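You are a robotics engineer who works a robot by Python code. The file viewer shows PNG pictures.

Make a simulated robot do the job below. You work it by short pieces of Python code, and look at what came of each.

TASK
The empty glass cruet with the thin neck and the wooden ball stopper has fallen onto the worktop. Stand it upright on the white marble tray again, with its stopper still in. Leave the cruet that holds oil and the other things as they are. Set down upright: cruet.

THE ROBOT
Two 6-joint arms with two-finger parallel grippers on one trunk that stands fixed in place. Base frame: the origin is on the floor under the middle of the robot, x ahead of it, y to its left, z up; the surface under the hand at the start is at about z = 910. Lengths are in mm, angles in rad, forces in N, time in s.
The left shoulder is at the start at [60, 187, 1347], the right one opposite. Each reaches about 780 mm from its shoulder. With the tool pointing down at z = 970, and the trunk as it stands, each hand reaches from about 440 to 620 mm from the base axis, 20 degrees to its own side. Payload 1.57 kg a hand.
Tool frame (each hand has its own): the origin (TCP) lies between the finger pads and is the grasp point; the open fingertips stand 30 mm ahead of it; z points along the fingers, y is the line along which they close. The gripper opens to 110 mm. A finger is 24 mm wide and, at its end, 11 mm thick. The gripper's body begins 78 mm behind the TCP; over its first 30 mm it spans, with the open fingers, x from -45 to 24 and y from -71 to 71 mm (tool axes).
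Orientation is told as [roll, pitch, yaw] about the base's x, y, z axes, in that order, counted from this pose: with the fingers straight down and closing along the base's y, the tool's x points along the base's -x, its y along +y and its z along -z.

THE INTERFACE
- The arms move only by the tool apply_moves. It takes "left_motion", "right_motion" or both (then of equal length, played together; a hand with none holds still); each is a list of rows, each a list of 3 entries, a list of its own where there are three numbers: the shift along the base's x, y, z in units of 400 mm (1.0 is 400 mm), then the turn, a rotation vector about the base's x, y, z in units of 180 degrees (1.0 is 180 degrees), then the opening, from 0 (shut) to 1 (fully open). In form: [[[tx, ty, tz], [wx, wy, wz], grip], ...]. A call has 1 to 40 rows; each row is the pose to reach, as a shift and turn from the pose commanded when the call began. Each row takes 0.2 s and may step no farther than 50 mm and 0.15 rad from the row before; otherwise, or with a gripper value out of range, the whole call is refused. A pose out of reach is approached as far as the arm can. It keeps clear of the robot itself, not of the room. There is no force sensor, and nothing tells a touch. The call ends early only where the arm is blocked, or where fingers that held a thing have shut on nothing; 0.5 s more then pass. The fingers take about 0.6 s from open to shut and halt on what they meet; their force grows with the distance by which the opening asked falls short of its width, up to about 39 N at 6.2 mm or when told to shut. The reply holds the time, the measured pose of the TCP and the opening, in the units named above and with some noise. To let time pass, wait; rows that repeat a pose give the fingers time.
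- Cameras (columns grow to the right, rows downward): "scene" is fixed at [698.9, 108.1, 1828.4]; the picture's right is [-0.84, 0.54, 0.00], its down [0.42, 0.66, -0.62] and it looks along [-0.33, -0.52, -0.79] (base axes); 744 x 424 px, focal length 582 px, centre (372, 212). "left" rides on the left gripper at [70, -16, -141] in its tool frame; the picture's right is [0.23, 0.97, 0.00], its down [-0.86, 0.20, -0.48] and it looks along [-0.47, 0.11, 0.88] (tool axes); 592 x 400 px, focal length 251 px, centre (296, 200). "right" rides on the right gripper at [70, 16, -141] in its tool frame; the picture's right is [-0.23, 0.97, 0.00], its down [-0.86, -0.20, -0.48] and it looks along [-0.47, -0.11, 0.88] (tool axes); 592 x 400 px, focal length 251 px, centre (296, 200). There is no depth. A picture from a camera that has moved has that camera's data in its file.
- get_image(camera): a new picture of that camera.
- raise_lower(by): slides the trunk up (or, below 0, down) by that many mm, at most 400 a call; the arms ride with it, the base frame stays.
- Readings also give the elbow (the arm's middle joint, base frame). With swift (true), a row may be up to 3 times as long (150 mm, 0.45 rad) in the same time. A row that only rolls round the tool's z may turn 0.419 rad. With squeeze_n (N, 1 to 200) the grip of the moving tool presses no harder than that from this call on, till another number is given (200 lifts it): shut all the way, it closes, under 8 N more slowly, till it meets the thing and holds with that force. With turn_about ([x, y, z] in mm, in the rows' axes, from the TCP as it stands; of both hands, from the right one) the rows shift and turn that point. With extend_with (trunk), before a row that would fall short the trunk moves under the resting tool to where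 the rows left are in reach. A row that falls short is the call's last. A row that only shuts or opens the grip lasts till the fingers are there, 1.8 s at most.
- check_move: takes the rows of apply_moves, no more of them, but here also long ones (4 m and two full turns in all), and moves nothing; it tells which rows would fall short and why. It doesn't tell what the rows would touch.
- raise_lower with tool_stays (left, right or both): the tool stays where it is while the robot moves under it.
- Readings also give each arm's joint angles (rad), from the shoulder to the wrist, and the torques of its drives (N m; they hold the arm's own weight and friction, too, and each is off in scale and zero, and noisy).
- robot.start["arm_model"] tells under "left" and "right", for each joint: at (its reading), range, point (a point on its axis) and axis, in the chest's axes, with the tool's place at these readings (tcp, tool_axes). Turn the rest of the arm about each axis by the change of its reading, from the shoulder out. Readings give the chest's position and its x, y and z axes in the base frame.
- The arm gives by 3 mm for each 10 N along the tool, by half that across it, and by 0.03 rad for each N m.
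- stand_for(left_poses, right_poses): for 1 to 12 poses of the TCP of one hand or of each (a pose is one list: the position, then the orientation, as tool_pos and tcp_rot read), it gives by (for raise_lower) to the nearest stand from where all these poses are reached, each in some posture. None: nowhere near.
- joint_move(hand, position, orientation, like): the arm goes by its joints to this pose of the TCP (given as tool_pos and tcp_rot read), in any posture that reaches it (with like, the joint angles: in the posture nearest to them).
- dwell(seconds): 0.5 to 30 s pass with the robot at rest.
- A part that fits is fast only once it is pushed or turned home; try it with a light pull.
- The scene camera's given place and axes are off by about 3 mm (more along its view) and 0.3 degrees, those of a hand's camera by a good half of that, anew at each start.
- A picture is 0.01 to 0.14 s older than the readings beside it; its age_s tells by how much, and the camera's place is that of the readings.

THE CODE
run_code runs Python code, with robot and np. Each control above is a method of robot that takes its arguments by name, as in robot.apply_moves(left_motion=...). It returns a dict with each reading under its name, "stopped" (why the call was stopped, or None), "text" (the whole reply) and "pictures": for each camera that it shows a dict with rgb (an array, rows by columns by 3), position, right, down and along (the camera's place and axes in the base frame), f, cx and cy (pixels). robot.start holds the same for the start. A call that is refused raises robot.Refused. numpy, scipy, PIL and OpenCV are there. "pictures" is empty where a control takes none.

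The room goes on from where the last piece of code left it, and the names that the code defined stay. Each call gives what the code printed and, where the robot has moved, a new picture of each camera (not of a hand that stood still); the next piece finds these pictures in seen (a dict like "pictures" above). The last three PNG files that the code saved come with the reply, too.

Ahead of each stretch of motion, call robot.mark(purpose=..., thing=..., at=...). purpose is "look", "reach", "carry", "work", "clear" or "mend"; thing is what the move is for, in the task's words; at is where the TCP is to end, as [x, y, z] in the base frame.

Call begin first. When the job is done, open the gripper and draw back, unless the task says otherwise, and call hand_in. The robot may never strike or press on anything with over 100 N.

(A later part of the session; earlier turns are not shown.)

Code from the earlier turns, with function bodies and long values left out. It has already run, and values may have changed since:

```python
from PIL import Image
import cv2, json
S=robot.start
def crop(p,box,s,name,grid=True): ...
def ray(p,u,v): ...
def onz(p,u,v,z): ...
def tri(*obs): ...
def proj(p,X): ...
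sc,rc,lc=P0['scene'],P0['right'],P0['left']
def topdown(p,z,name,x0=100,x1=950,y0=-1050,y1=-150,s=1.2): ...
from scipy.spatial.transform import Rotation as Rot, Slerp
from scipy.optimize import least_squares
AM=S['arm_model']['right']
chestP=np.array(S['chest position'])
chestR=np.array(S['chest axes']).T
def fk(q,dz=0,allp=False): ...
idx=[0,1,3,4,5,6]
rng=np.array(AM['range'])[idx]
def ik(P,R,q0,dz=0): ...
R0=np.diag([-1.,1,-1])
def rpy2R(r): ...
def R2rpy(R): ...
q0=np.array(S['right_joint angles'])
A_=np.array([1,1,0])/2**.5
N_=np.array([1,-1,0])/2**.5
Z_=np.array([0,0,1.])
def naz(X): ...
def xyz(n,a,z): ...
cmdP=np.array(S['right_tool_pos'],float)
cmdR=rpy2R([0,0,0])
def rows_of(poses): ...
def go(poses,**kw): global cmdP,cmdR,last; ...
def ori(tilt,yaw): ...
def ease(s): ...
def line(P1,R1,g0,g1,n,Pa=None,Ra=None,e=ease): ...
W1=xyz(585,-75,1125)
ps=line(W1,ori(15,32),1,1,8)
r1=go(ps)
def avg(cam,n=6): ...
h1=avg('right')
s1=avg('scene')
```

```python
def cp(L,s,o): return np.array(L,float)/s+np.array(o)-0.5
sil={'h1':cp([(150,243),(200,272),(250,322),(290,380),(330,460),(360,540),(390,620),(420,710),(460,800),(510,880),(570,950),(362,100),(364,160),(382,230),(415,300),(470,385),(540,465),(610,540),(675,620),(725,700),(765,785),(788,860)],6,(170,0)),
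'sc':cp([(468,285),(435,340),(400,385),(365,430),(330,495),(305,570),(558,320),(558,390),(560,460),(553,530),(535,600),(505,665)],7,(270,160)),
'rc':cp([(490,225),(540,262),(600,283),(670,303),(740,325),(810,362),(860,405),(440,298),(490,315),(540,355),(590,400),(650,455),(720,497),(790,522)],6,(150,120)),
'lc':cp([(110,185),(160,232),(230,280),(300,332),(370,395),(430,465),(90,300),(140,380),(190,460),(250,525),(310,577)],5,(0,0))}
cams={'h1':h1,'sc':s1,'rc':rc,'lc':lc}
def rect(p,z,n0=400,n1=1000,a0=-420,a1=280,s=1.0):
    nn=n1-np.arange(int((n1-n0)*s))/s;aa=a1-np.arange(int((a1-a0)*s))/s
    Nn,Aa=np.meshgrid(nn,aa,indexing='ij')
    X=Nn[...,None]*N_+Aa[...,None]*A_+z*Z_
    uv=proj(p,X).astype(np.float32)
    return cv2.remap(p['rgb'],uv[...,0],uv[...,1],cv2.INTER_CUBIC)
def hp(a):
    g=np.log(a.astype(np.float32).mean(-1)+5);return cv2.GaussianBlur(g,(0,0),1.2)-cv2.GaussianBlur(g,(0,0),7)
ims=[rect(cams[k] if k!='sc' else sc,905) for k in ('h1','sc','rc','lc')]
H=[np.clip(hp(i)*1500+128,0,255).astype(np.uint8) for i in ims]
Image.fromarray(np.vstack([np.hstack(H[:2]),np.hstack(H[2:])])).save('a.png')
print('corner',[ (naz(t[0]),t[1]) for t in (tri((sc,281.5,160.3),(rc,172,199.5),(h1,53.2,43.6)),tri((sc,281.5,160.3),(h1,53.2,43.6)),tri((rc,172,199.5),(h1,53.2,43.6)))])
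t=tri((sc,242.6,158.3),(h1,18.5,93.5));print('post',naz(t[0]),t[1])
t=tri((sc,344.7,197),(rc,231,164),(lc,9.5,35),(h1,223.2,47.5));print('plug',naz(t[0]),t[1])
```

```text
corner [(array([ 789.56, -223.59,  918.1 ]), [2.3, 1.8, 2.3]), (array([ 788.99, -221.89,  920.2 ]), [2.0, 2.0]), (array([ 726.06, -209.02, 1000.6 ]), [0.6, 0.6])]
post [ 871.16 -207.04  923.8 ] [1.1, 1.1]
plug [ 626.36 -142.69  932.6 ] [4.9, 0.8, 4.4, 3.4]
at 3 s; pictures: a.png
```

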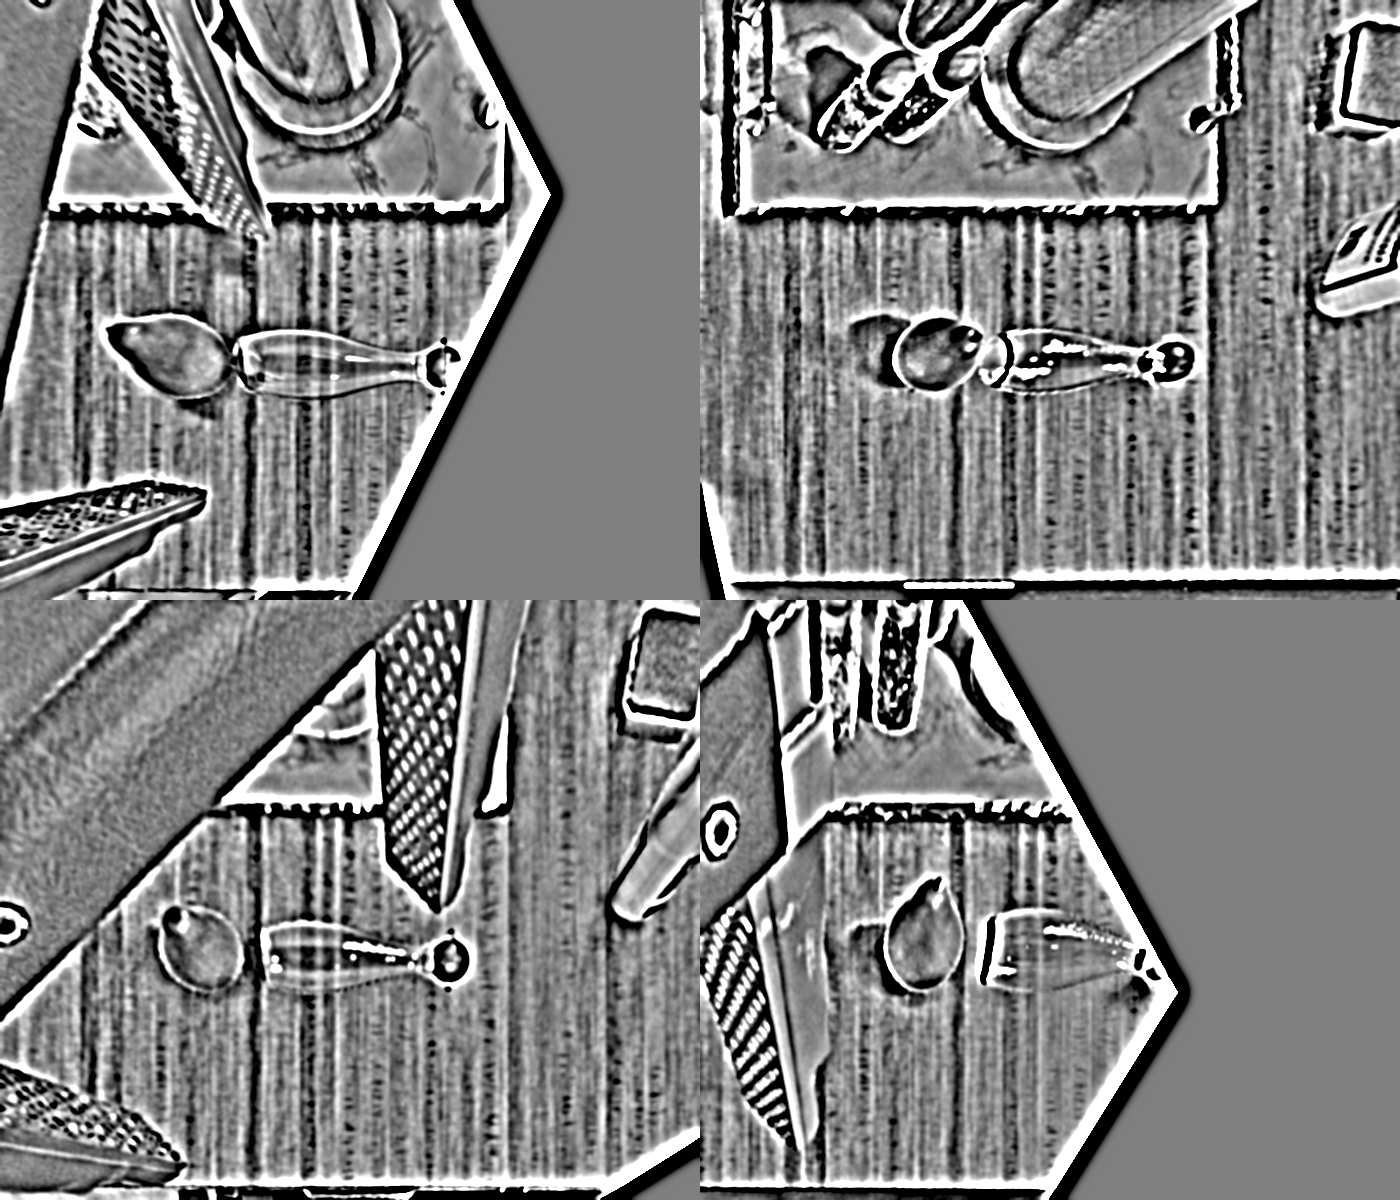

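```python
from scipy.interpolate import CubicSpline
def matches(pa,pb,z,centres,hw=22,sr=10):
    A=hp(rect(pa,z));B=hp(rect(pb,z));out=[]
    for n,a in centres:
        r=int(1000-n);c=int(280-a)
        T=A[r-hw:r+hw,c-hw:c+hw];W=B[r-hw-sr:r+hw+sr,c-hw-sr:c+hw+sr]
        if W.shape!=(2*(hw+sr),)*2: continue
        m=cv2.matchTemplate(W,T,cv2.TM_CCOEFF_NORMED);i,j=np.unravel_index(m.argmax(),m.shape)
        if m.max()<0.62 or min(i,j)==0 or max(i,j)==2*sr: continue
        di=.5*(m[i-1,j]-m[i+1,j])/(m[i-1,j]-2*m[i,j]+m[i+1,j]);dj=.5*(m[i,j-1]-m[i,j+1])/(m[i,j-1]-2*m[i,j]+m[i,j+1])
        dn=-(i+di-sr);da=-(j+dj-sr)
        out.append((proj(pa,xyz(n,a,z)),proj(pb,xyz(n+dn,a+da,z)),(n,a,round(dn,1),round(da,1),round(float(m.max()),2))))
    return out
cen=[(n,a) for n in (460,510,560,700,740) for a in range(-180,60,40)]
M={k:matches(h1,p,910,cen) for k,p in (('sc',sc),('rc',rc),('lc',lc))}
for k in M: print(k,np.array([m[2] for m in M[k]]).T)
MT={k:matches(h1,p,922,[(822,-150),(820,-120),(815,-90),(818,-70),(850,-160),(820,-20)],hw=14,sr=7) for k,p in (('sc',s1),)}
print([m[2] for m in MT['sc']])
def adj(p,e):
    C=np.array([p['right'],p['down'],p['along']]).T;q=dict(p)
    q['position']=np.array(p['position'])+C@e[:3];C2=C@Rot.from_rotvec(e[3:6]/1000).as_matrix()
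    q['right'],q['down'],q['along']=C2.T;return q
def camset(x): return {'h1':adj(h1,x[0:6]),'rc':adj(rc,x[0:6]+x[18:24]),'sc':adj(s1,x[6:12]),'lc':adj(lc,x[12:18])}
sig=np.r_[[1.8]*3,[3]*3,3,3,5,[5]*3,[1.8]*3,[3]*3,[.5]*3,[1.5]*3]
def f(x):
    c=camset(x);r=[x[:24]/sig]
    for k in M:
        for ua,ub,_ in M[k]:
            d=naz(onz(c['h1'],*ua,x[24])-onz(c[k],*ub,x[24]));r.append([d[0]/1.5,d[1]/0.7])
    for ua,ub in [(m[0],m[1]) for m in MT['sc']]+[((53.2,43.6),(281.5,160.3))]:
        d=naz(onz(c['h1'],*ua,x[25])-onz(c['sc'],*ub,x[25]));r.append(d[:2])
    return np.concatenate(r)
sol=least_squares(f,np.r_[np.zeros(24),910,920],loss='soft_l1');xb=sol.x
print(xb,np.sqrt(np.diag(np.linalg.inv(sol.jac.T@sol.jac)))[24:],np.std(sol.fun))
C=camset(xb)
kn=np.array([0,25,50,75,100,125,145,170])
def axis(x):
    B=xyz(x[0],x[1],x[2]);u=xyz(x[3],-1,x[4]);return B,u/np.linalg.norm(u)
ss=np.linspace(0,170,171)
def sild(p,uv,B,u,rr,ss=ss):
    o,d=ray(p,*uv);tt=(ss-(o-B)@u)/(d@u+1e-9)
    t0=np.linalg.lstsq(np.c_[d,-u],B-o,rcond=None)[0][0]
    X=o+np.outer(t0+np.linspace(-25,25,201),d)-B;s=X@u;rho=np.linalg.norm(X-np.outer(s,u),axis=1)
    return np.min(rho-rr(np.clip(s,0,175)))
rim={'sc':cp([(300,640),(320,631),(365,628),(410,640),(450,668),(475,697),(420,736),(330,705)],7,(270,160)),'lc':cp([(360,603),(385,572),(430,550),(475,540),(440,590)],5,(0,0)),'h1':cp([(650,1005),(700,998),(750,968),(790,920)],6,(170,0)),'rc':cp([(820,522),(852,485),(872,430)],6,(150,120))}
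def g(x):
    B,u=axis(x);rr=CubicSpline(kn,x[5:13]);r=[]
    for k in sil:
        for uv in sil[k]: r.append(sild(C[k],uv,B,u,rr)*(2 if k=='h1' else 1))
    for k in ('sc','h1'):
        for uv in rim[k]:
            o,d=ray(C[k],*uv);X=o+d*((B-o)@u)/(d@u);r.append(0.5*(np.linalg.norm(X-B)-x[5]))
    return np.array(r)
s2=least_squares(g,[630,5,938,0,0,23,28,30,26,18,12,12,22],loss='soft_l1');xc=s2.x
print(xc.round(3).tolist(),np.std(s2.fun))
for nm,ob in dict(ball=[('sc',347.5,188.5),('rc',220.3,158.3),('h1',208.5,20.5)],plug=[('sc',345,197),('rc',231,164),('lc',9.5,35),('h1',223.2,47.5)],peartop=[('sc',310,263),('rc',311,226),('lc',84,150.5)]).items():
    t=tri(*[(C[k],a,b) for k,a,b in ob]);print(nm,naz(t[0]),t[1])
```

```text
sc [[ 460.    460.    460.    510.    510.    510.    560.    560.    560.    560.    700.    700.    700.    700.    740.    740.    740.    740.
   740.    740.  ]
 [ -60.    -20.     20.    -60.    -20.     20.   -100.    -60.    -20.     20.   -140.   -100.    -60.    -20.   -180.   -140.   -100.    -60.
   -20.     20.  ]
 [   7.7     7.2     7.3     7.      7.      6.5     6.9     6.5     6.2     6.2     5.8     5.7     5.3     5.1     5.8     5.5     5.3     5.
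     4.9     4.3 ]
 [   0.     -0.8    -1.3     0.     -0.4    -0.8     0.7     0.4    -0.1    -0.4     2.1     1.8     1.4     1.1     2.7     2.2     2.      1.7
     1.3     0.2 ]
 [   0.75    0.98    0.98    0.99    0.97    0.99    0.96    0.98    0.99    0.98    0.98    0.96    0.97    0.98    0.91    0.96    0.96    0.98
     0.96    0.81]]
rc [[ 460.    460.    460.    510.    510.    510.    560.    560.    560.    560.    700.    700.    700.    740.    740.    740.  ]
 [ -60.    -20.     20.    -60.    -20.     20.   -100.    -60.    -20.     20.    -60.    -20.     20.    -60.    -20.     20.  ]
 [   1.6     1.5     1.3     1.2     1.1     0.7     0.8     0.7     0.7     0.5     0.3     2.1    -0.3    -0.2    -0.2    -0.4 ]
 [  -2.5    -3.     -3.4    -2.6    -3.     -3.3    -2.4    -2.6    -2.9    -3.2    -2.3    -2.5    -2.8    -2.3    -2.6    -3.5 ]
 [   0.73    0.98    0.98    0.98    0.99    0.99    0.94    0.98    0.98    0.98    0.95    0.91    0.94    0.97    0.96    0.8 ]]
lc [[ 460.    460.    460.    460.    460.    510.    510.    510.    510.    560.    560.    560.    560.    700.    740.    740.    740.  ]
 [-140.   -100.    -60.    -20.     20.   -100.    -60.    -20.     20.   -100.    -60.    -20.     20.     20.    -60.    -20.     20.  ]
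 [  -7.8    -5.     -2.1    -2.7    -2.2    -9.     -3.4    -3.1    -3.4    -4.3    -4.2    -4.1    -4.1     7.2    -6.6    -6.6    -5.8 ]
 [   0.1     0.     -1.4    -2.9    -3.5    -2.     -2.4    -2.8    -3.4    -2.     -2.4    -2.9    -3.3    -4.     -2.4    -2.8    -4.1 ]
 [   1.      0.86    0.88    0.98    0.98    0.98    0.96    0.98    0.99    0.95    0.97    0.97    0.98    0.68    0.97    0.98    0.75]]
[(822, -150, np.float64(2.8), np.float64(-2.2), 0.96), (820, -120, np.float64(2.8), np.float64(-3.1), 0.89), (815, -90, np.float64(1.8), np.float64(-3.7), 0.95), (818, -70, np.float64(1.4), np.float64(-4.6), 0.87), (850, -160, np.float64(1.7), np.float64(-2.2), 0.91), (820, -20, np.float64(1.6), np.float64(-4.7), 0.93)]
[  2.17  -1.07   0.27   0.88   0.25  -1.1    1.21  -1.02   1.47   0.89   7.44   3.57  -0.53   1.28  -0.75   1.59  -0.5   -5.2    0.07   0.15   0.
  -0.73   0.18   0.66 913.91 931.86] [2.56 2.54] 0.9244289644091266
[622.452, 6.306, 944.685, -0.011, -0.014, 23.387, 28.85, 29.758, 26.594, 19.949, 14.338, 13.104, 24.921] 0.715346250038657
ball [ 620.06 -165.25  940.7 ] [0.1, 0.2, 0.3]
plug [ 619.85 -140.71  942.2 ] [0.7, 0.8, 0.7, 1.1]
peartop [ 628.05   61.8  1004.7 ] [0.6, 1.0, 0.4]
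at 3 s; pictures: none, as the robot has not moved
```

```python
Rg=ori(30,44.5);Pg=xyz(623,-45,951)
W2=Pg-65*Rg[:,2]
off=cmdP-np.array(last['right_tool_pos']);print(off)
ps=line(W2+off,Rg,1,0.85,6)
robot.mark(purpose='reach',thing='empty glass cruet',at=Pg.tolist())
r2=go(ps)
print(W2)
h2=avg('right');s2_=avg('scene')
crop(h2,(150,0,450,260),4,'a.png')
crop(s2_,(270,90,420,290),6,'b.png')
```

```text
[ 0.22 -2.89  0.5 ]
time: 4.3
left_tool_pos: [342.1, -51.3, 1294.5]
left_tcp_rot: [0.001, 0.001, 0.001]
left_width: 109.8
left_joint angles: [-0.698, 0.323, 0.0, 1.66, 0.0, 1.159, 0.7]
left_joint torques: [0.25, -8.05, 0.06, -4.45, -0.06, 0.05, 0.05]
left_elbow: [151.9, 108.9, 1609.7]
right_tool_pos: [385.5, -496.6, 1008.7]
right_tcp_rot: [0.003, -0.522, 0.778]
right_width: 94.6
right_joint angles: [1.025, 1.264, 0.0, 1.239, 0.674, 0.892, -2.302]
right_joint torques: [0.53, -13.99, 0.08, -2.53, 0.42, 0.4, -0.03]
right_elbow: [207.5, -426.9, 1403.0]
right joints allow a turn about the tool's z of: [5.236, -0.698]
trunk travel left (down, up): [-875.0, 115.0]
chest position: [1.5, -2.5, 1346.8]
chest axes: [[1.0, 0.0, -0.0008], [0.0, 1.0, 0.0019], [0.0008, -0.0019, 1.0]]
cmd [ 385.75 -498.02 1007.79] [0.0, -0.524, 0.777]
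[ 385.53 -495.13 1007.29]
at 4 s; pictures: scene, right, a.png, b.png
```

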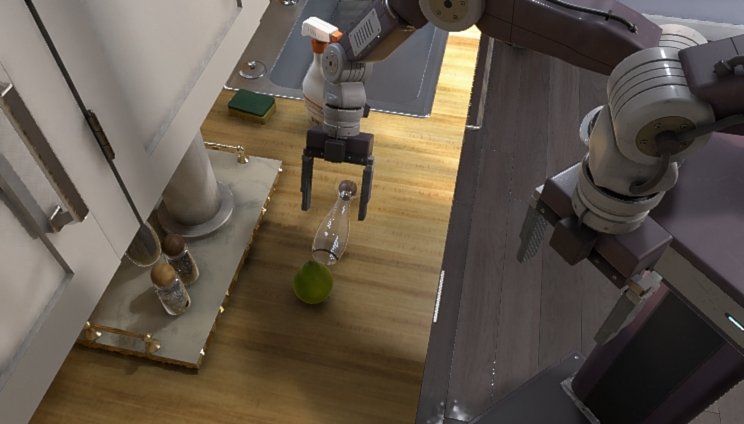

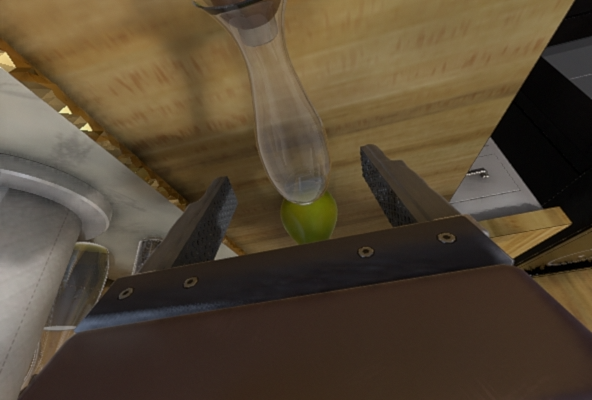

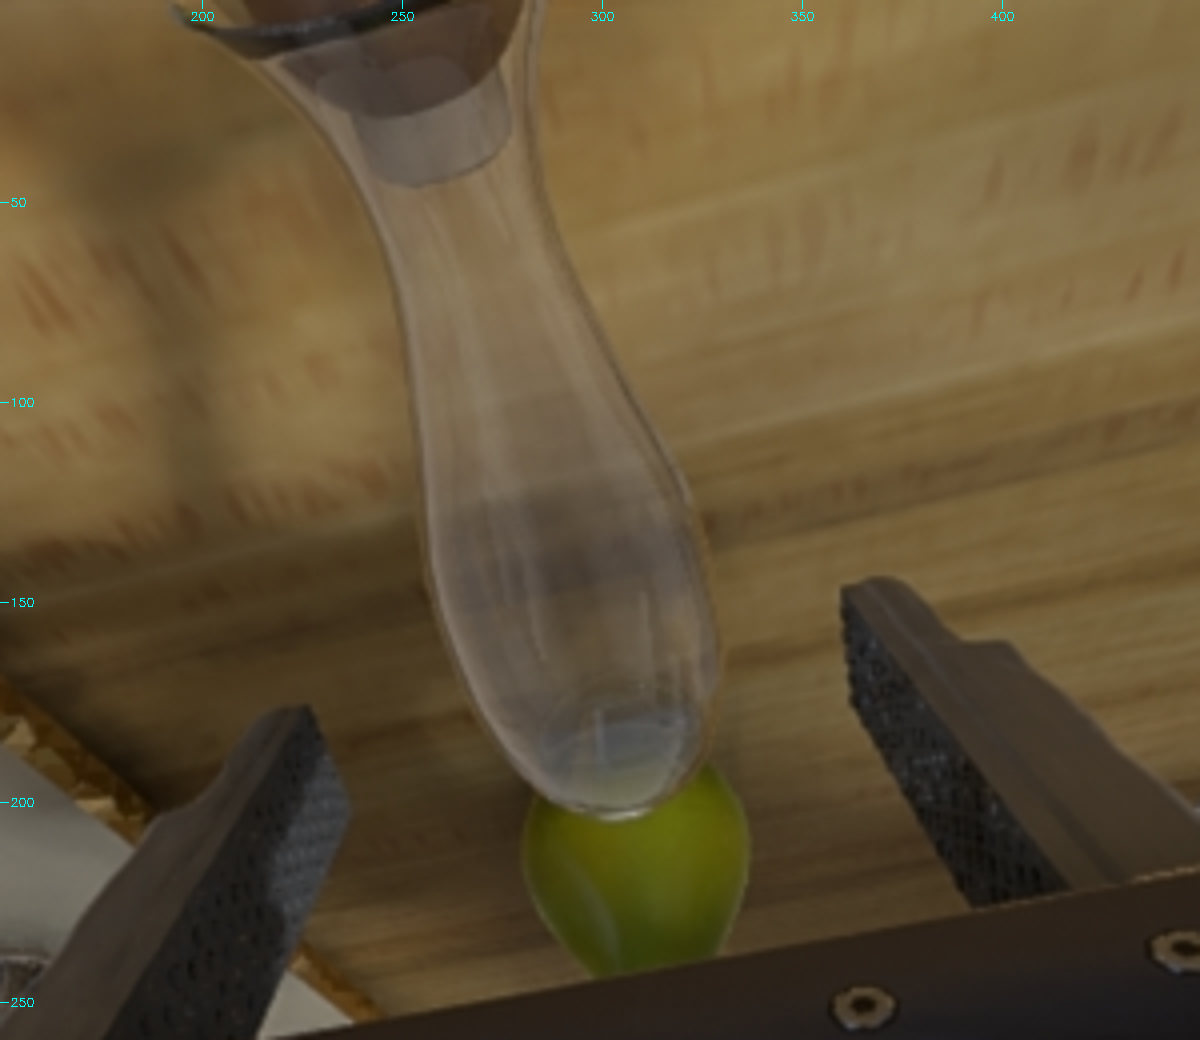

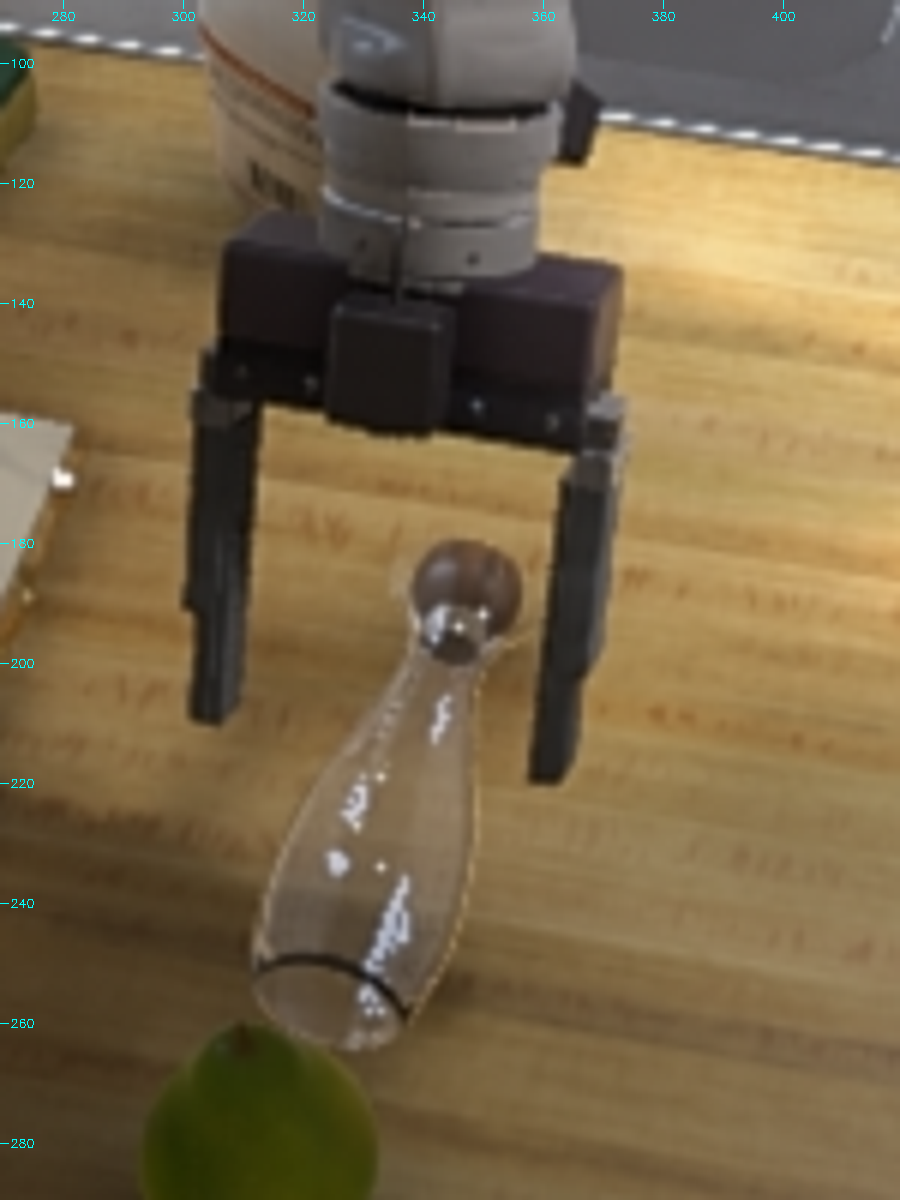

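```python
def pose(r): return np.array(r['right_tool_pos']),rpy2R(r['right_tcp_rot']),r['right_width']
rr_=robot.get_image(camera='right');print(rr_.keys())
P2,R2,w2=pose(r2);P1,R1,w1=pose(r1)
cen2=[(n,a) for n in (500,550,700,740) for a in range(-110,50,30)]
M2=matches(h2,sc,912,cen2,hw=18);M21=matches(h2,h1,912,cen2,hw=18)
M2=[m for m in M2 if m[2][4]>.85];M21=[m for m in M21 if m[2][4]>.85]
for k in M: M[k]=[m for m in M[k] if m[2][4]>.93 and m[2][1]>-90 or k=='sc' and m[2][4]>.9]
print(np.array([m[2] for m in M21]).T)
tips_h=cp([(307,706),(352,812),(841,590),(850,700)],4,(150,0))
tips_s=cp([(218,724),(529,781)],6,(270,90))
def tipsX(P,R,w,hw,zt): return [P+R@np.array(v) for v in ([hw,-w/2,zt],[-hw,-w/2,zt],[hw,w/2,zt],[-hw,w/2,zt])]
print(proj(h2,tipsX(P2,R2,w2,11,30))-tips_h)
print(proj(adj(h2,xb[:6]),tipsX(P2,R2,w2,11,30))-tips_h)
print(proj(C['sc'],tipsX(P2,R2,w2,11,30))[[1,3]]-tips_s)
def camset2(x):
    c=camset(x);c['h1']=adj(h1,x[0:6]+x[28:34]);c['h2']=adj(h2,x[0:6]);return c
def f2(x):
    c=camset2(x);r=[x[:24]/sig,x[28:34]/sig[18:24],[(x[27]-30)/1.0]]
    for ka,kb,MM in [('h1',k,M[k]) for k in M]+[('h2','sc',M2),('h2','h1',M21)]:
        for ua,ub,_ in MM:
            d=naz(onz(c[ka],*ua,x[24])-onz(c[kb],*ub,x[24]));r.append([d[0]/.6,d[1]/0.4])
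    for ua,ub in [(m[0],m[1]) for m in MT['sc']]+[((53.2,43.6),(281.5,160.3))]:
        d=naz(onz(c['h1'],*ua,x[25])-onz(c['sc'],*ub,x[25]));r.append(d[:2]/.7)
    T=tipsX(P2,R2,w2,x[26],x[27])
    r.append((proj(c['h2'],T)-tips_h).ravel()/.8);r.append((proj(c['sc'],T)[[1,3]]-tips_s).ravel()/.6)
    return np.concatenate(r)
sol=least_squares(f2,np.r_[xb,11,30,np.zeros(6)],loss='soft_l1');xb2=sol.x
print(xb2,np.sqrt(np.diag(np.linalg.inv(sol.jac.T@sol.jac)))[24:28],np.std(sol.fun),sol.fun[-12:])
C=camset2(xb2)
sil['h2']=cp([(290,100),(345,175),(388,270),(408,380),(420,500),(433,600),(465,700),(515,778),(538,100),(555,215),(600,320),(655,425),(700,520),(722,640),(715,725)],4,(150,0))
s2=least_squares(g,xc,loss='soft_l1');xc=s2.x
print(xc.round(3).tolist(),np.std(s2.fun))
```

```text
dict_keys(['stopped', 'text', 'taken', 'pictures'])
[[ 500.    500.    500.    500.    550.    550.    550.    700.    700.    740.    740.    740.  ]
 [ -80.    -50.    -20.     10.    -80.    -50.    -20.    -50.    -20.   -110.    -50.    -20.  ]
 [   0.4     0.4     0.6     0.7     0.4     0.3     0.7    -0.1    -0.1    -0.3     0.2     0.9 ]
 [  -0.3    -0.3    -0.3    -0.5    -0.5    -0.5    -0.6    -0.9    -1.     -1.1    -1.5    -1.1 ]
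 [   0.95    0.98    0.98    0.98    0.91    0.97    0.94    0.9     0.98    0.96    0.88    0.93]]
[[ 3.4  -2.99]
 [ 2.02 -3.88]
 [-1.59 -2.48]
 [-0.54 -1.36]]
[[ 0.31 -1.43]
 [-0.92 -2.35]
 [-4.64 -0.73]
 [-3.44  0.35]]
[[-0.2   1.95]
 [-1.88  1.25]]
[  0.43  -1.61   1.65  -1.22   1.5    0.23   1.83  -0.49   1.72  -0.08   5.24   2.46  -0.58   1.38  -0.25  -1.13  -0.19  -4.26   0.19   0.19   0.07
  -1.02   1.64  -0.07 911.82 929.86  10.86  28.26   0.1   -0.16   0.45   0.25   0.73  -2.76] [1.19 1.25 0.53 1.45] 0.5174770339881882 [ 1.62 -0.26  0.09 -1.44 -1.8  -0.06 -0.51  1.32  1.38  0.21 -1.41 -0.88]
[623.927, 7.476, 943.114, -0.008, -0.021, 23.2, 28.963, 29.856, 26.791, 20.126, 14.481, 13.178, 24.61] 0.7541310818232717
at 4 s; pictures: none, as the robot has not moved
```

```python
off=cmdP-P2;print(off)
Pg=xyz(623.6,-43.5,950)
ps=line(Pg+off,Rg,0.85,0.72,5)+[(Pg+off,Rg,0.0)]
robot.mark(purpose='reach',thing='empty glass cruet',at=Pg.tolist())
r3=go(ps,squeeze_n=30)
print(Pg)
h3=avg('right');s3=avg('scene')
crop(h3,(150,0,450,260),4,'a.png')
crop(s3,(270,110,420,310),6,'b.png')
```

```text
[ 0.25 -1.42 -0.91]
time: 6.8
left_tool_pos: [342.2, -51.7, 1294.5]
left_tcp_rot: [0.001, 0.001, 0.001]
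left_width: 109.8
left_joint angles: [-0.7, 0.325, 0.0, 1.658, 0.0, 1.159, 0.7]
left_joint torques: [0.31, -8.64, 0.33, -4.52, 0.02, -0.02, -0.03]
left_elbow: [154.1, 107.3, 1606.7]
right_tool_pos: [410.4, -472.1, 950.6]
right_tcp_rot: [-0.002, -0.519, 0.775]
right_width: 61.5
right_joint angles: [0.948, 1.426, 0.0, 1.143, 0.745, 0.808, -2.314]
right_joint torques: [-0.14, -13.88, 0.13, -2.03, 0.17, 0.47, 0.07]
right_elbow: [226.7, -421.1, 1354.0]
right joints allow a turn about the tool's z of: [5.236, -0.698]
trunk travel left (down, up): [-875.0, 115.0]
chest position: [1.6, -2.6, 1346.8]
chest axes: [[1.0, 0.0, -0.0009], [0.0, 1.0, 0.0019], [0.0009, -0.0019, 1.0]]
cmd [ 410.44 -473.13  949.09] [0.0, -0.524, 0.777]
[ 410.19 -471.71  950.  ]
at 7 s; pictures: scene, right, a.png, b.png
```

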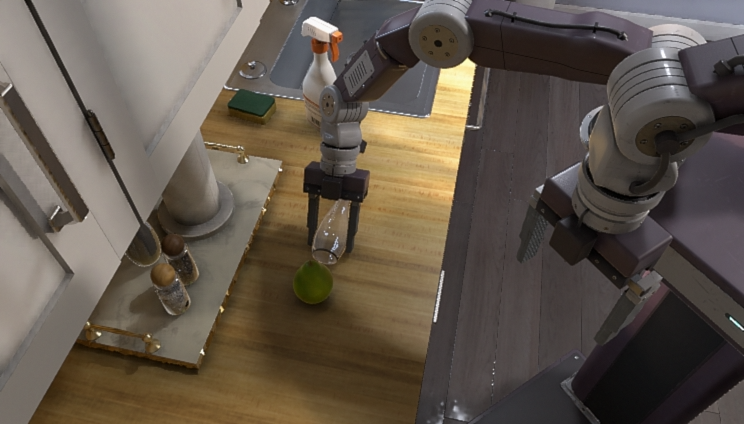

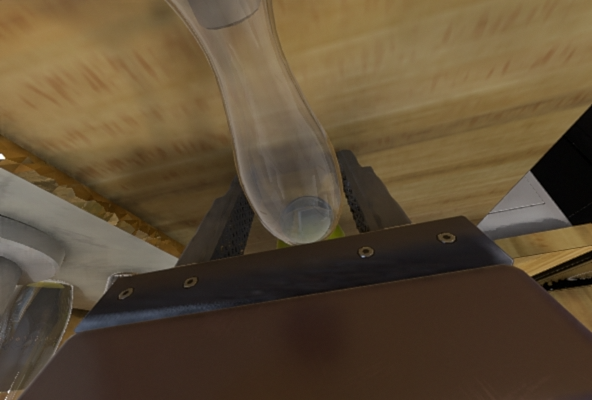

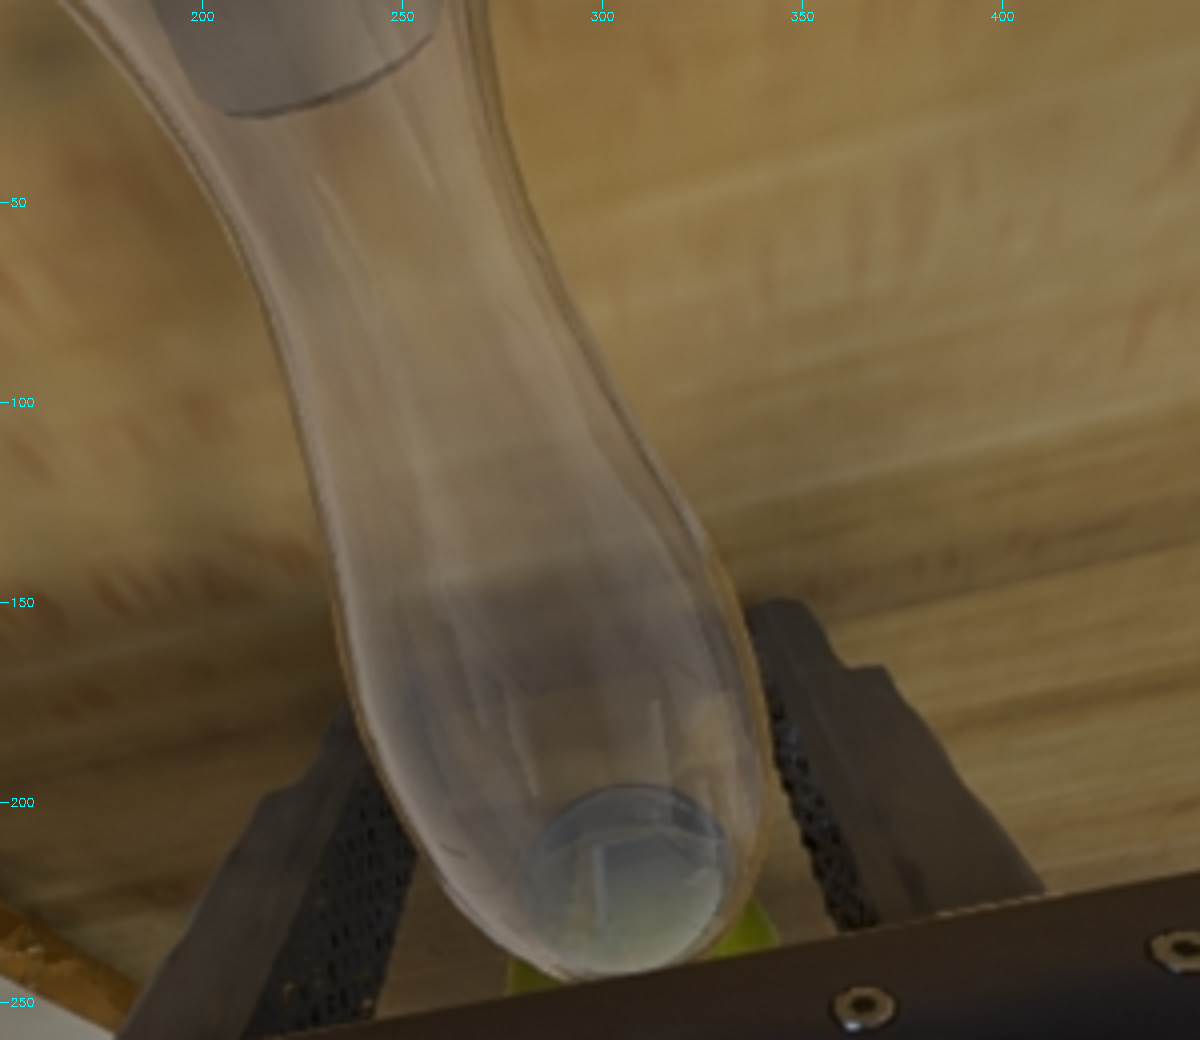

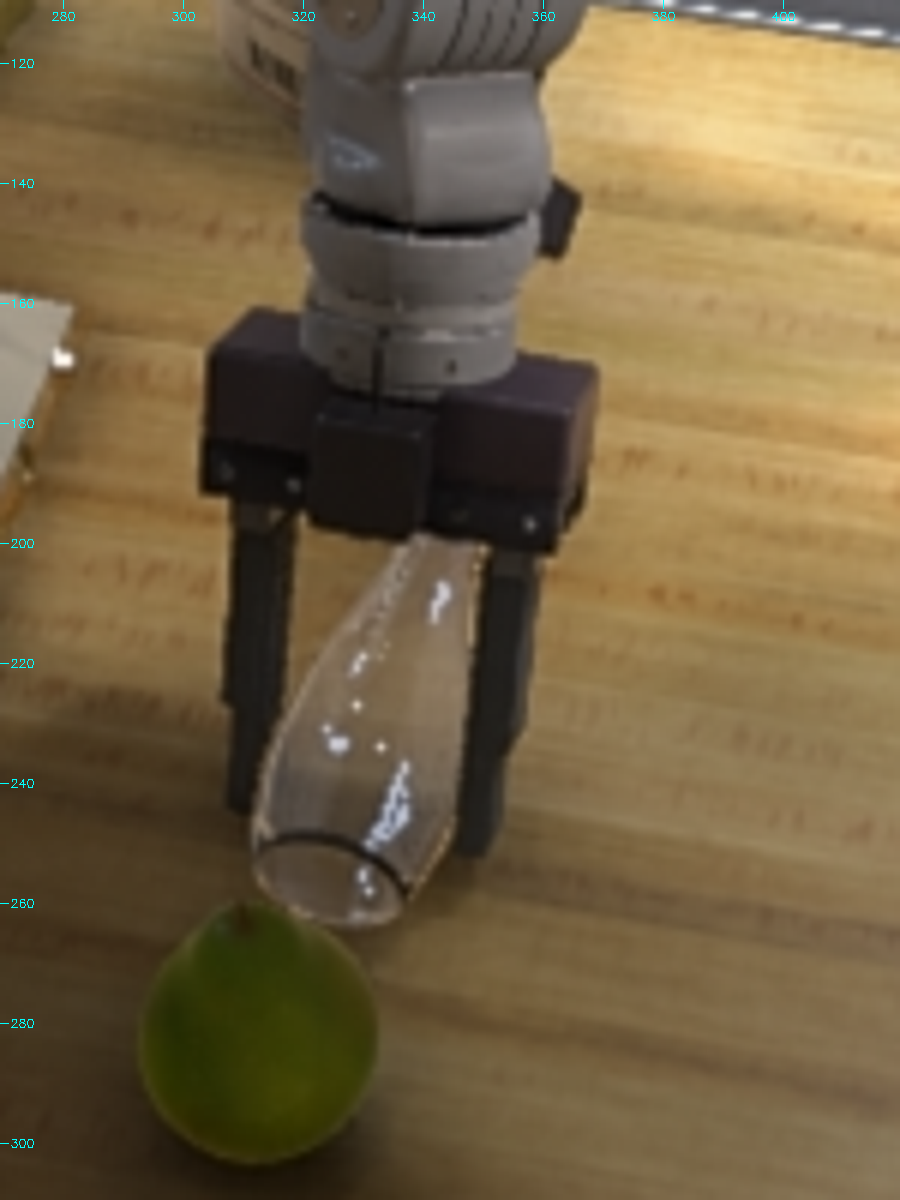

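```python
ZT=930
print('corner',naz(onz(C['h1'],53.2,43.6,ZT)),'edge',naz(onz(C['h1'],160,148,ZT)),'post',naz(onz(C['h1'],18.5,93.5,ZT)),naz(onz(C['h1'],33,101,ZT)))
tb=np.array([naz(onz(C['h1'],*uv,ZT)) for uv in cp([(330,700),(400,672),(480,668),(600,692),(700,742),(780,820),(815,900)],5,(0,20))]+[naz(onz(C['sc'],*uv,ZT)) for uv in cp([(200,602),(300,577)],5,(150,120))])
cf=least_squares(lambda c:np.linalg.norm(tb[:,:2]-c[:2],axis=1)-c[2],[910,-60,75]);print('towel base',cf.x,cf.fun)
print('post top',[naz(onz(C['sc'],239.7,147.5,z)) for z in(950,955,960)])
t=tri((C['sc'],339.6,38),(C['rc'],23,185));print('nozzle',naz(t[0]));print('spray foot',naz(onz(C['sc'],338,136,912)),naz(onz(C['sc'],307,122,912)),naz(onz(C['sc'],322,132,912)))
P3,R3,w3=pose(r3)
B,u=axis(xc);Bt=R3.T@(B-P3);ut=R3.T@u;print('in tool',Bt,ut.round(3).tolist(),np.degrees(np.arctan2(-ut[2],ut[0])))
prof=CubicSpline(kn,xc[5:13])
def overlay(p,B,u):
    e1=np.cross(u,[.3,.5,.8]);e1/=np.linalg.norm(e1);e2=np.cross(u,e1);th=np.linspace(0,2*np.pi,60)
    return [proj(p,B+u*s+prof(s)*(np.outer(np.cos(th),e1)+np.outer(np.sin(th),e2))) for s in (0,25,50,75,100,125,145,170)]
def show(p,box,s,name,curves):
    crop(p,box,s,name);a=np.array(Image.open(name))
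    for c in curves: cv2.polylines(a,[((c-np.array(box[:2])+.5)*s).round().astype(np.int32)],False,(0,255,0),1,cv2.LINE_AA)
    Image.fromarray(a).save(name)
h3a=adj(h3,xb2[:6]);show(h3a,(150,0,450,260),4,'a.png',overlay(h3a,B,u))
Bp=xyz(822,-160,ZT)
show(C['sc'],(150,60,330,260),5,'b.png',overlay(C['sc'],Bp,Z_))
```

```text
corner [ 777.25 -217.72  930.  ] edge [775.92 -78.08 930.  ] post [ 860.59 -203.81  930.  ] [ 855.56 -191.58  930.  ]
towel base [895.92 -54.28  69.77] [ 0.04 -0.44 -0.43  0.62  0.9  -0.12  0.97  1.31 -2.84]
post top [array([ 867.2 , -216.82,  950.  ]), array([ 864.63, -212.34,  955.  ]), array([ 862.06, -207.86,  960.  ])]
nozzle [ 670.62 -331.92 1169.  ]
spray foot [ 685.25 -331.37  912.  ] [ 765.31 -360.2   912.  ] [ 723.43 -336.07  912.  ]
in tool [-40.66   0.69  31.85] [0.879, -0.003, -0.478] 28.537455978938194
at 7 s; pictures: a.png, b.png
```

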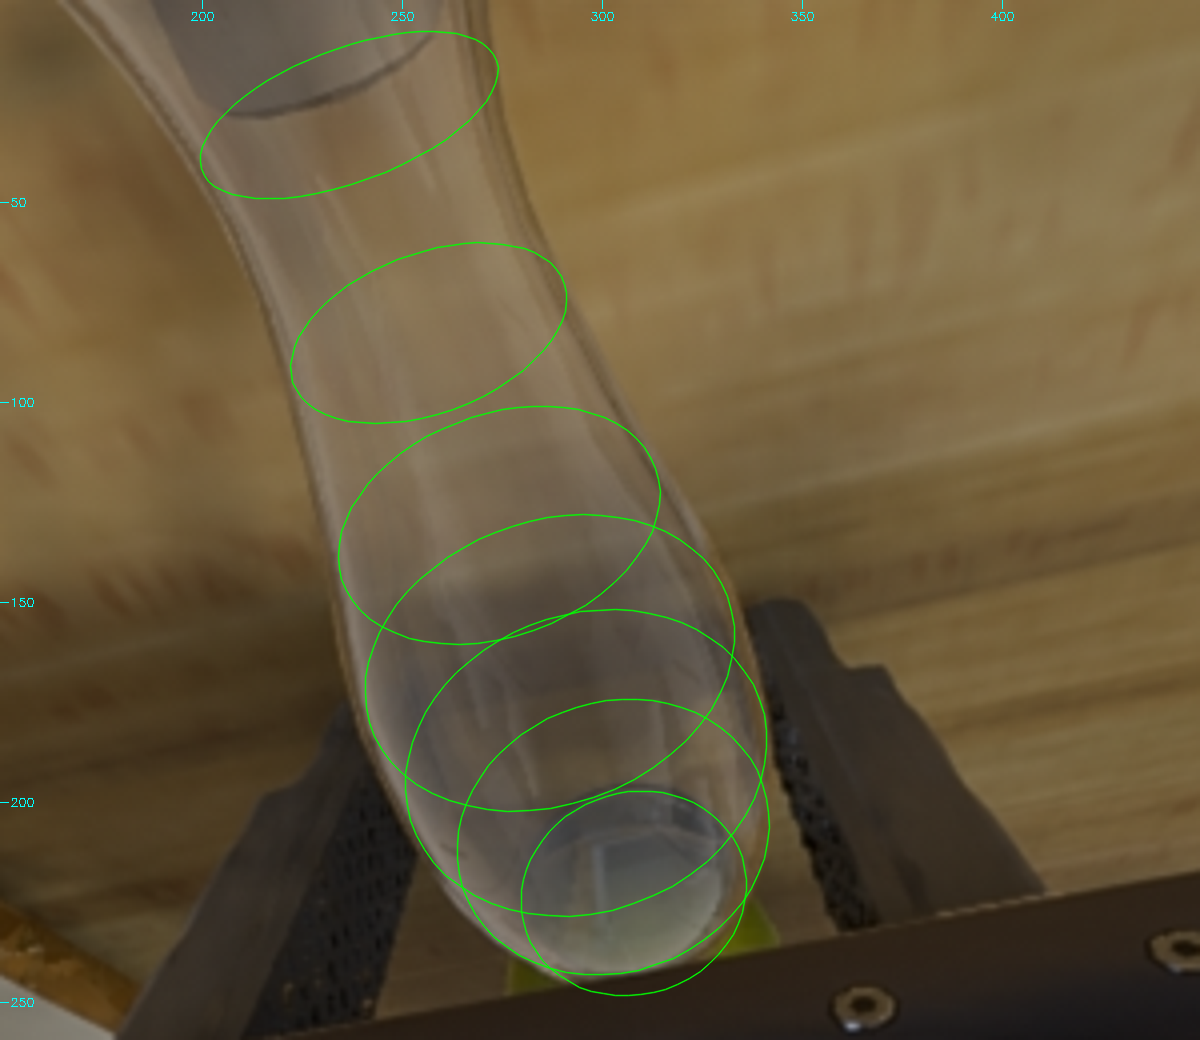

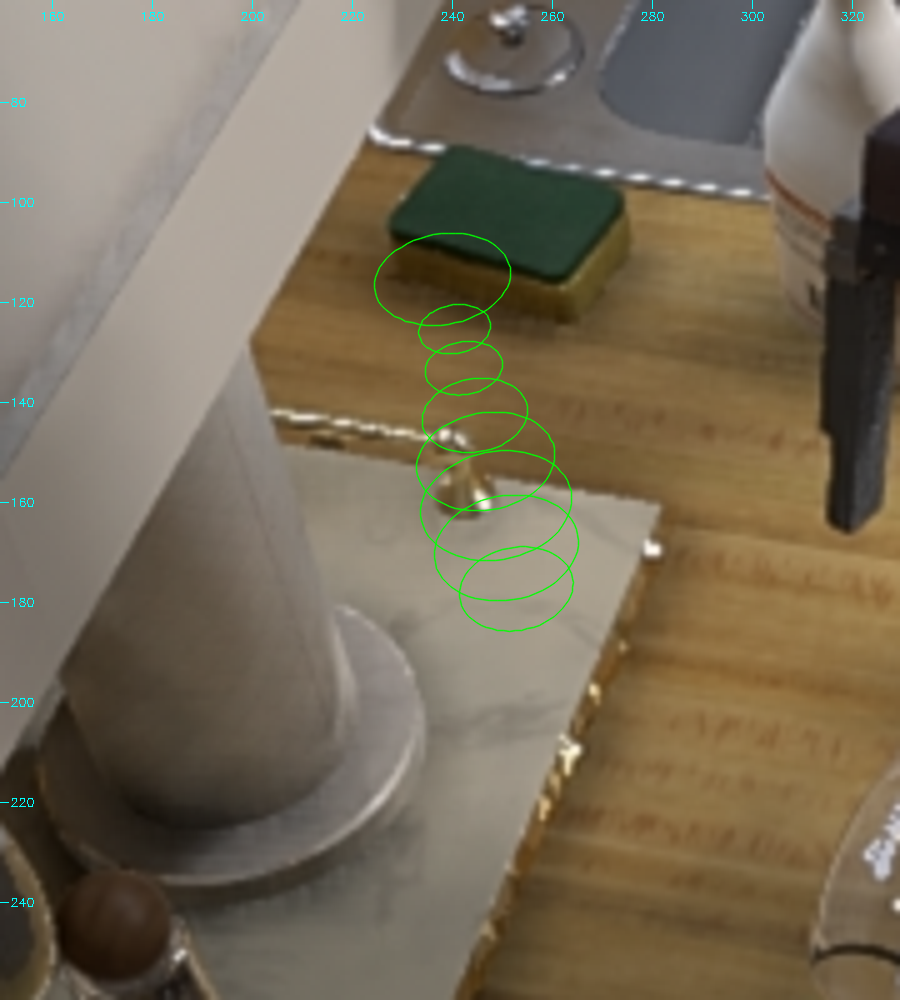

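```python
def place_pose(Bw,Bt,ut,az):
    R=ori(61.5,-45+az);v=R@ut;ax=np.cross(v,Z_);R=Rot.from_rotvec(ax).as_matrix()@R
    return Bw-R@Bt,R
Bp=xyz(815,-145,ZT)
Pp,Rp=place_pose(Bp,Bt,ut,11);print(naz(Pp),R2rpy(Rp))
def bez(pts,s):
    p=np.array(pts,float)
    while len(p)>1:p=p[:-1]*(1-s)+p[1:]*s
    return p[0]
ctrl=[P3,xyz(624,-50,1060),xyz(720,-120,1060),Pp+[0,0,60],Pp+[0,0,22]]
sl=Slerp([0,1],Rot.from_matrix([Rg,Rp]));n=24;q=np.array(r3['right_joint angles']);ps=[];off=cmdP-P3
for i in range(1,n+1):
    s=ease(i/n);P=bez(ctrl,s);R=sl(ease(np.clip((i-2)/(n-4),0,1))).as_matrix()
    q,e=ik(P,R,q);pts=fk(q,allp=True)[2]
    body=np.array([P+R@[x,y,z] for x in(-45,30) for y in(-75,75) for z in(-78,-135)]+[P+R@[95,y,z] for y in(-10,45) for z in(-120,-170)])
    print(i,naz(P).round(),q[idx],e,'base',naz(P+R@Bt).round(),'ball',naz(P+R@(Bt+173*ut)).round(),'wrist',naz(pts[5]).round(),'mina',naz(body)[:,1].min().round())
    ps.append((P+off,R,0.0))
print(robot.check_move(right_motion=rows_of(ps))['text'])
```

```text
[ 769.05 -154.63  951.54] [-0.   -0.23 -0.59]
1 [624. -44. 953.] [ 0.95  1.44  1.11  0.73  0.83 -2.3 ] 0.0 base [624.   7. 946.] ball [ 623. -166.  941.] wrist [ 623. -165. 1163.] mina -211.0
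2 [624. -44. 959.] [ 0.96  1.42  1.13  0.73  0.83 -2.3 ] 0.0 base [624.   7. 952.] ball [ 623. -166.  947.] wrist [ 623. -166. 1169.] mina -212.0
3 [625. -45. 968.] [ 0.96  1.38  1.16  0.73  0.83 -2.29] 0.0 base [625.   6. 961.] ball [ 623. -167.  957.] wrist [ 623. -167. 1179.] mina -213.0
4 [627. -47. 980.] [ 0.96  1.34  1.2   0.73  0.82 -2.26] 0.0 base [629.   4. 972.] ball [ 621. -169.  969.] wrist [ 622. -167. 1191.] mina -214.0
5 [630. -51. 992.] [ 0.96  1.3   1.23  0.73  0.81 -2.22] 0.0 base [634.   0. 984.] ball [ 619. -172.  982.] wrist [ 622. -169. 1204.] mina -217.0
6 [ 636.  -55. 1004.] [ 0.97  1.26  1.26  0.72  0.8  -2.16] 0.0 base [643.  -5. 995.] ball [ 617. -176.  995.] wrist [ 623. -171. 1217.] mina -220.0
7 [ 644.  -62. 1015.] [ 0.97  1.23  1.26  0.71  0.79 -2.08] 0.0 base [ 654.  -12. 1006.] ball [ 616. -181. 1008.] wrist [ 624. -173. 1230.] mina -224.0
8 [ 653.  -69. 1024.] [ 0.98  1.21  1.26  0.69  0.78 -1.98] 0.0 base [ 668.  -21. 1014.] ball [ 617. -186. 1020.] wrist [ 628. -176. 1241.] mina -227.0
9 [ 665.  -78. 1031.] [ 0.98  1.2   1.23  0.66  0.77 -1.86] 0.0 base [ 683.  -31. 1020.] ball [ 618. -191. 1029.] wrist [ 633. -179. 1250.] mina -231.0
10 [ 678.  -88. 1035.] [ 0.98  1.21  1.18  0.63  0.77 -1.73] 0.0 base [ 700.  -43. 1023.] ball [ 620. -196. 1036.] wrist [ 640. -181. 1256.] mina -234.0
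11 [ 692.  -98. 1037.] [ 0.98  1.23  1.12  0.58  0.77 -1.58] 0.0 base [ 718.  -56. 1023.] ball [ 623. -200. 1040.] wrist [ 648. -183. 1260.] mina -235.0
12 [ 705. -109. 1036.] [ 0.98  1.26  1.04  0.52  0.77 -1.43] 0.0 base [ 736.  -70. 1021.] ball [ 627. -203. 1042.] wrist [ 657. -185. 1261.] mina -235.0
13 [ 719. -118. 1032.] [ 0.98  1.3   0.94  0.46  0.78 -1.27] 0.0 base [ 753.  -83. 1017.] ball [ 632. -204. 1041.] wrist [ 666. -185. 1260.] mina -233.0
14 [ 731. -127. 1027.] [ 0.97  1.36  0.83  0.39  0.8  -1.11] 0.0 base [ 768.  -95. 1010.] ball [ 636. -203. 1039.] wrist [ 675. -185. 1256.] mina -235.0
15 [ 741. -135. 1020.] [ 0.97  1.43  0.7   0.33  0.84 -0.95] 0.0 base [ 781. -107. 1003.] ball [ 640. -201. 1035.] wrist [ 684. -183. 1252.] mina -240.0
16 [ 750. -141. 1013.] [ 0.96  1.51  0.53  0.26  0.9  -0.8 ] 0.0 base [ 792. -117.  994.] ball [ 643. -198. 1030.] wrist [ 692. -180. 1246.] mina -242.0
17 [ 757. -146. 1005.] [ 0.95  1.66  0.25  0.2   1.02 -0.65] 1.2 base [ 800. -126.  986.] ball [ 646. -194. 1024.] wrist [ 697. -177. 1239.] mina -243.0
18 [ 762. -150.  998.] [ 0.94  1.67  0.25  0.16  0.99 -0.56] 5.3 base [ 807. -133.  978.] ball [ 648. -189. 1018.] wrist [ 696. -172. 1232.] mina -243.0
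19 [ 765. -152.  991.] [ 0.94  1.68  0.25  0.13  0.96 -0.49] 8.6 base [ 811. -138.  970.] ball [ 650. -185. 1013.] wrist [ 695. -168. 1226.] mina -242.0
20 [ 767. -153.  985.] [ 0.93  1.69  0.25  0.11  0.94 -0.43] 11.1 base [ 813. -142.  964.] ball [ 650. -181. 1008.] wrist [ 694. -164. 1220.] mina -241.0
21 [ 769. -154.  980.] [ 0.93  1.7   0.25  0.09  0.93 -0.39] 12.7 base [ 814. -144.  959.] ball [ 651. -178. 1004.] wrist [ 694. -162. 1216.] mina -240.0
22 [ 769. -155.  977.] [ 0.92  1.71  0.25  0.09  0.92 -0.38] 13.7 base [ 815. -145.  955.] ball [ 651. -177. 1000.] wrist [ 693. -161. 1212.] mina -239.0
23 [ 769. -155.  974.] [ 0.92  1.71  0.25  0.09  0.91 -0.38] 14.2 base [ 815. -145.  953.] ball [ 651. -178.  998.] wrist [ 692. -161. 1210.] mina -239.0
24 [ 769. -155.  974.] [ 0.92  1.71  0.25  0.09  0.91 -0.38] 14.3 base [ 815. -145.  952.] ball [ 651. -178.  997.] wrist [ 692. -161. 1209.] mina -240.0
right hand would fall short: row 18, 19, 20, 21, 22, 23, 24 (row 18: the arm is stretched; short by 8.0 mm and 0.052 rad; the last pose is in reach with the trunk moved by -150.0 mm; with extend_with the robot looks for a place from which the rows are in reach)
at 7 s; pictures: scene
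```

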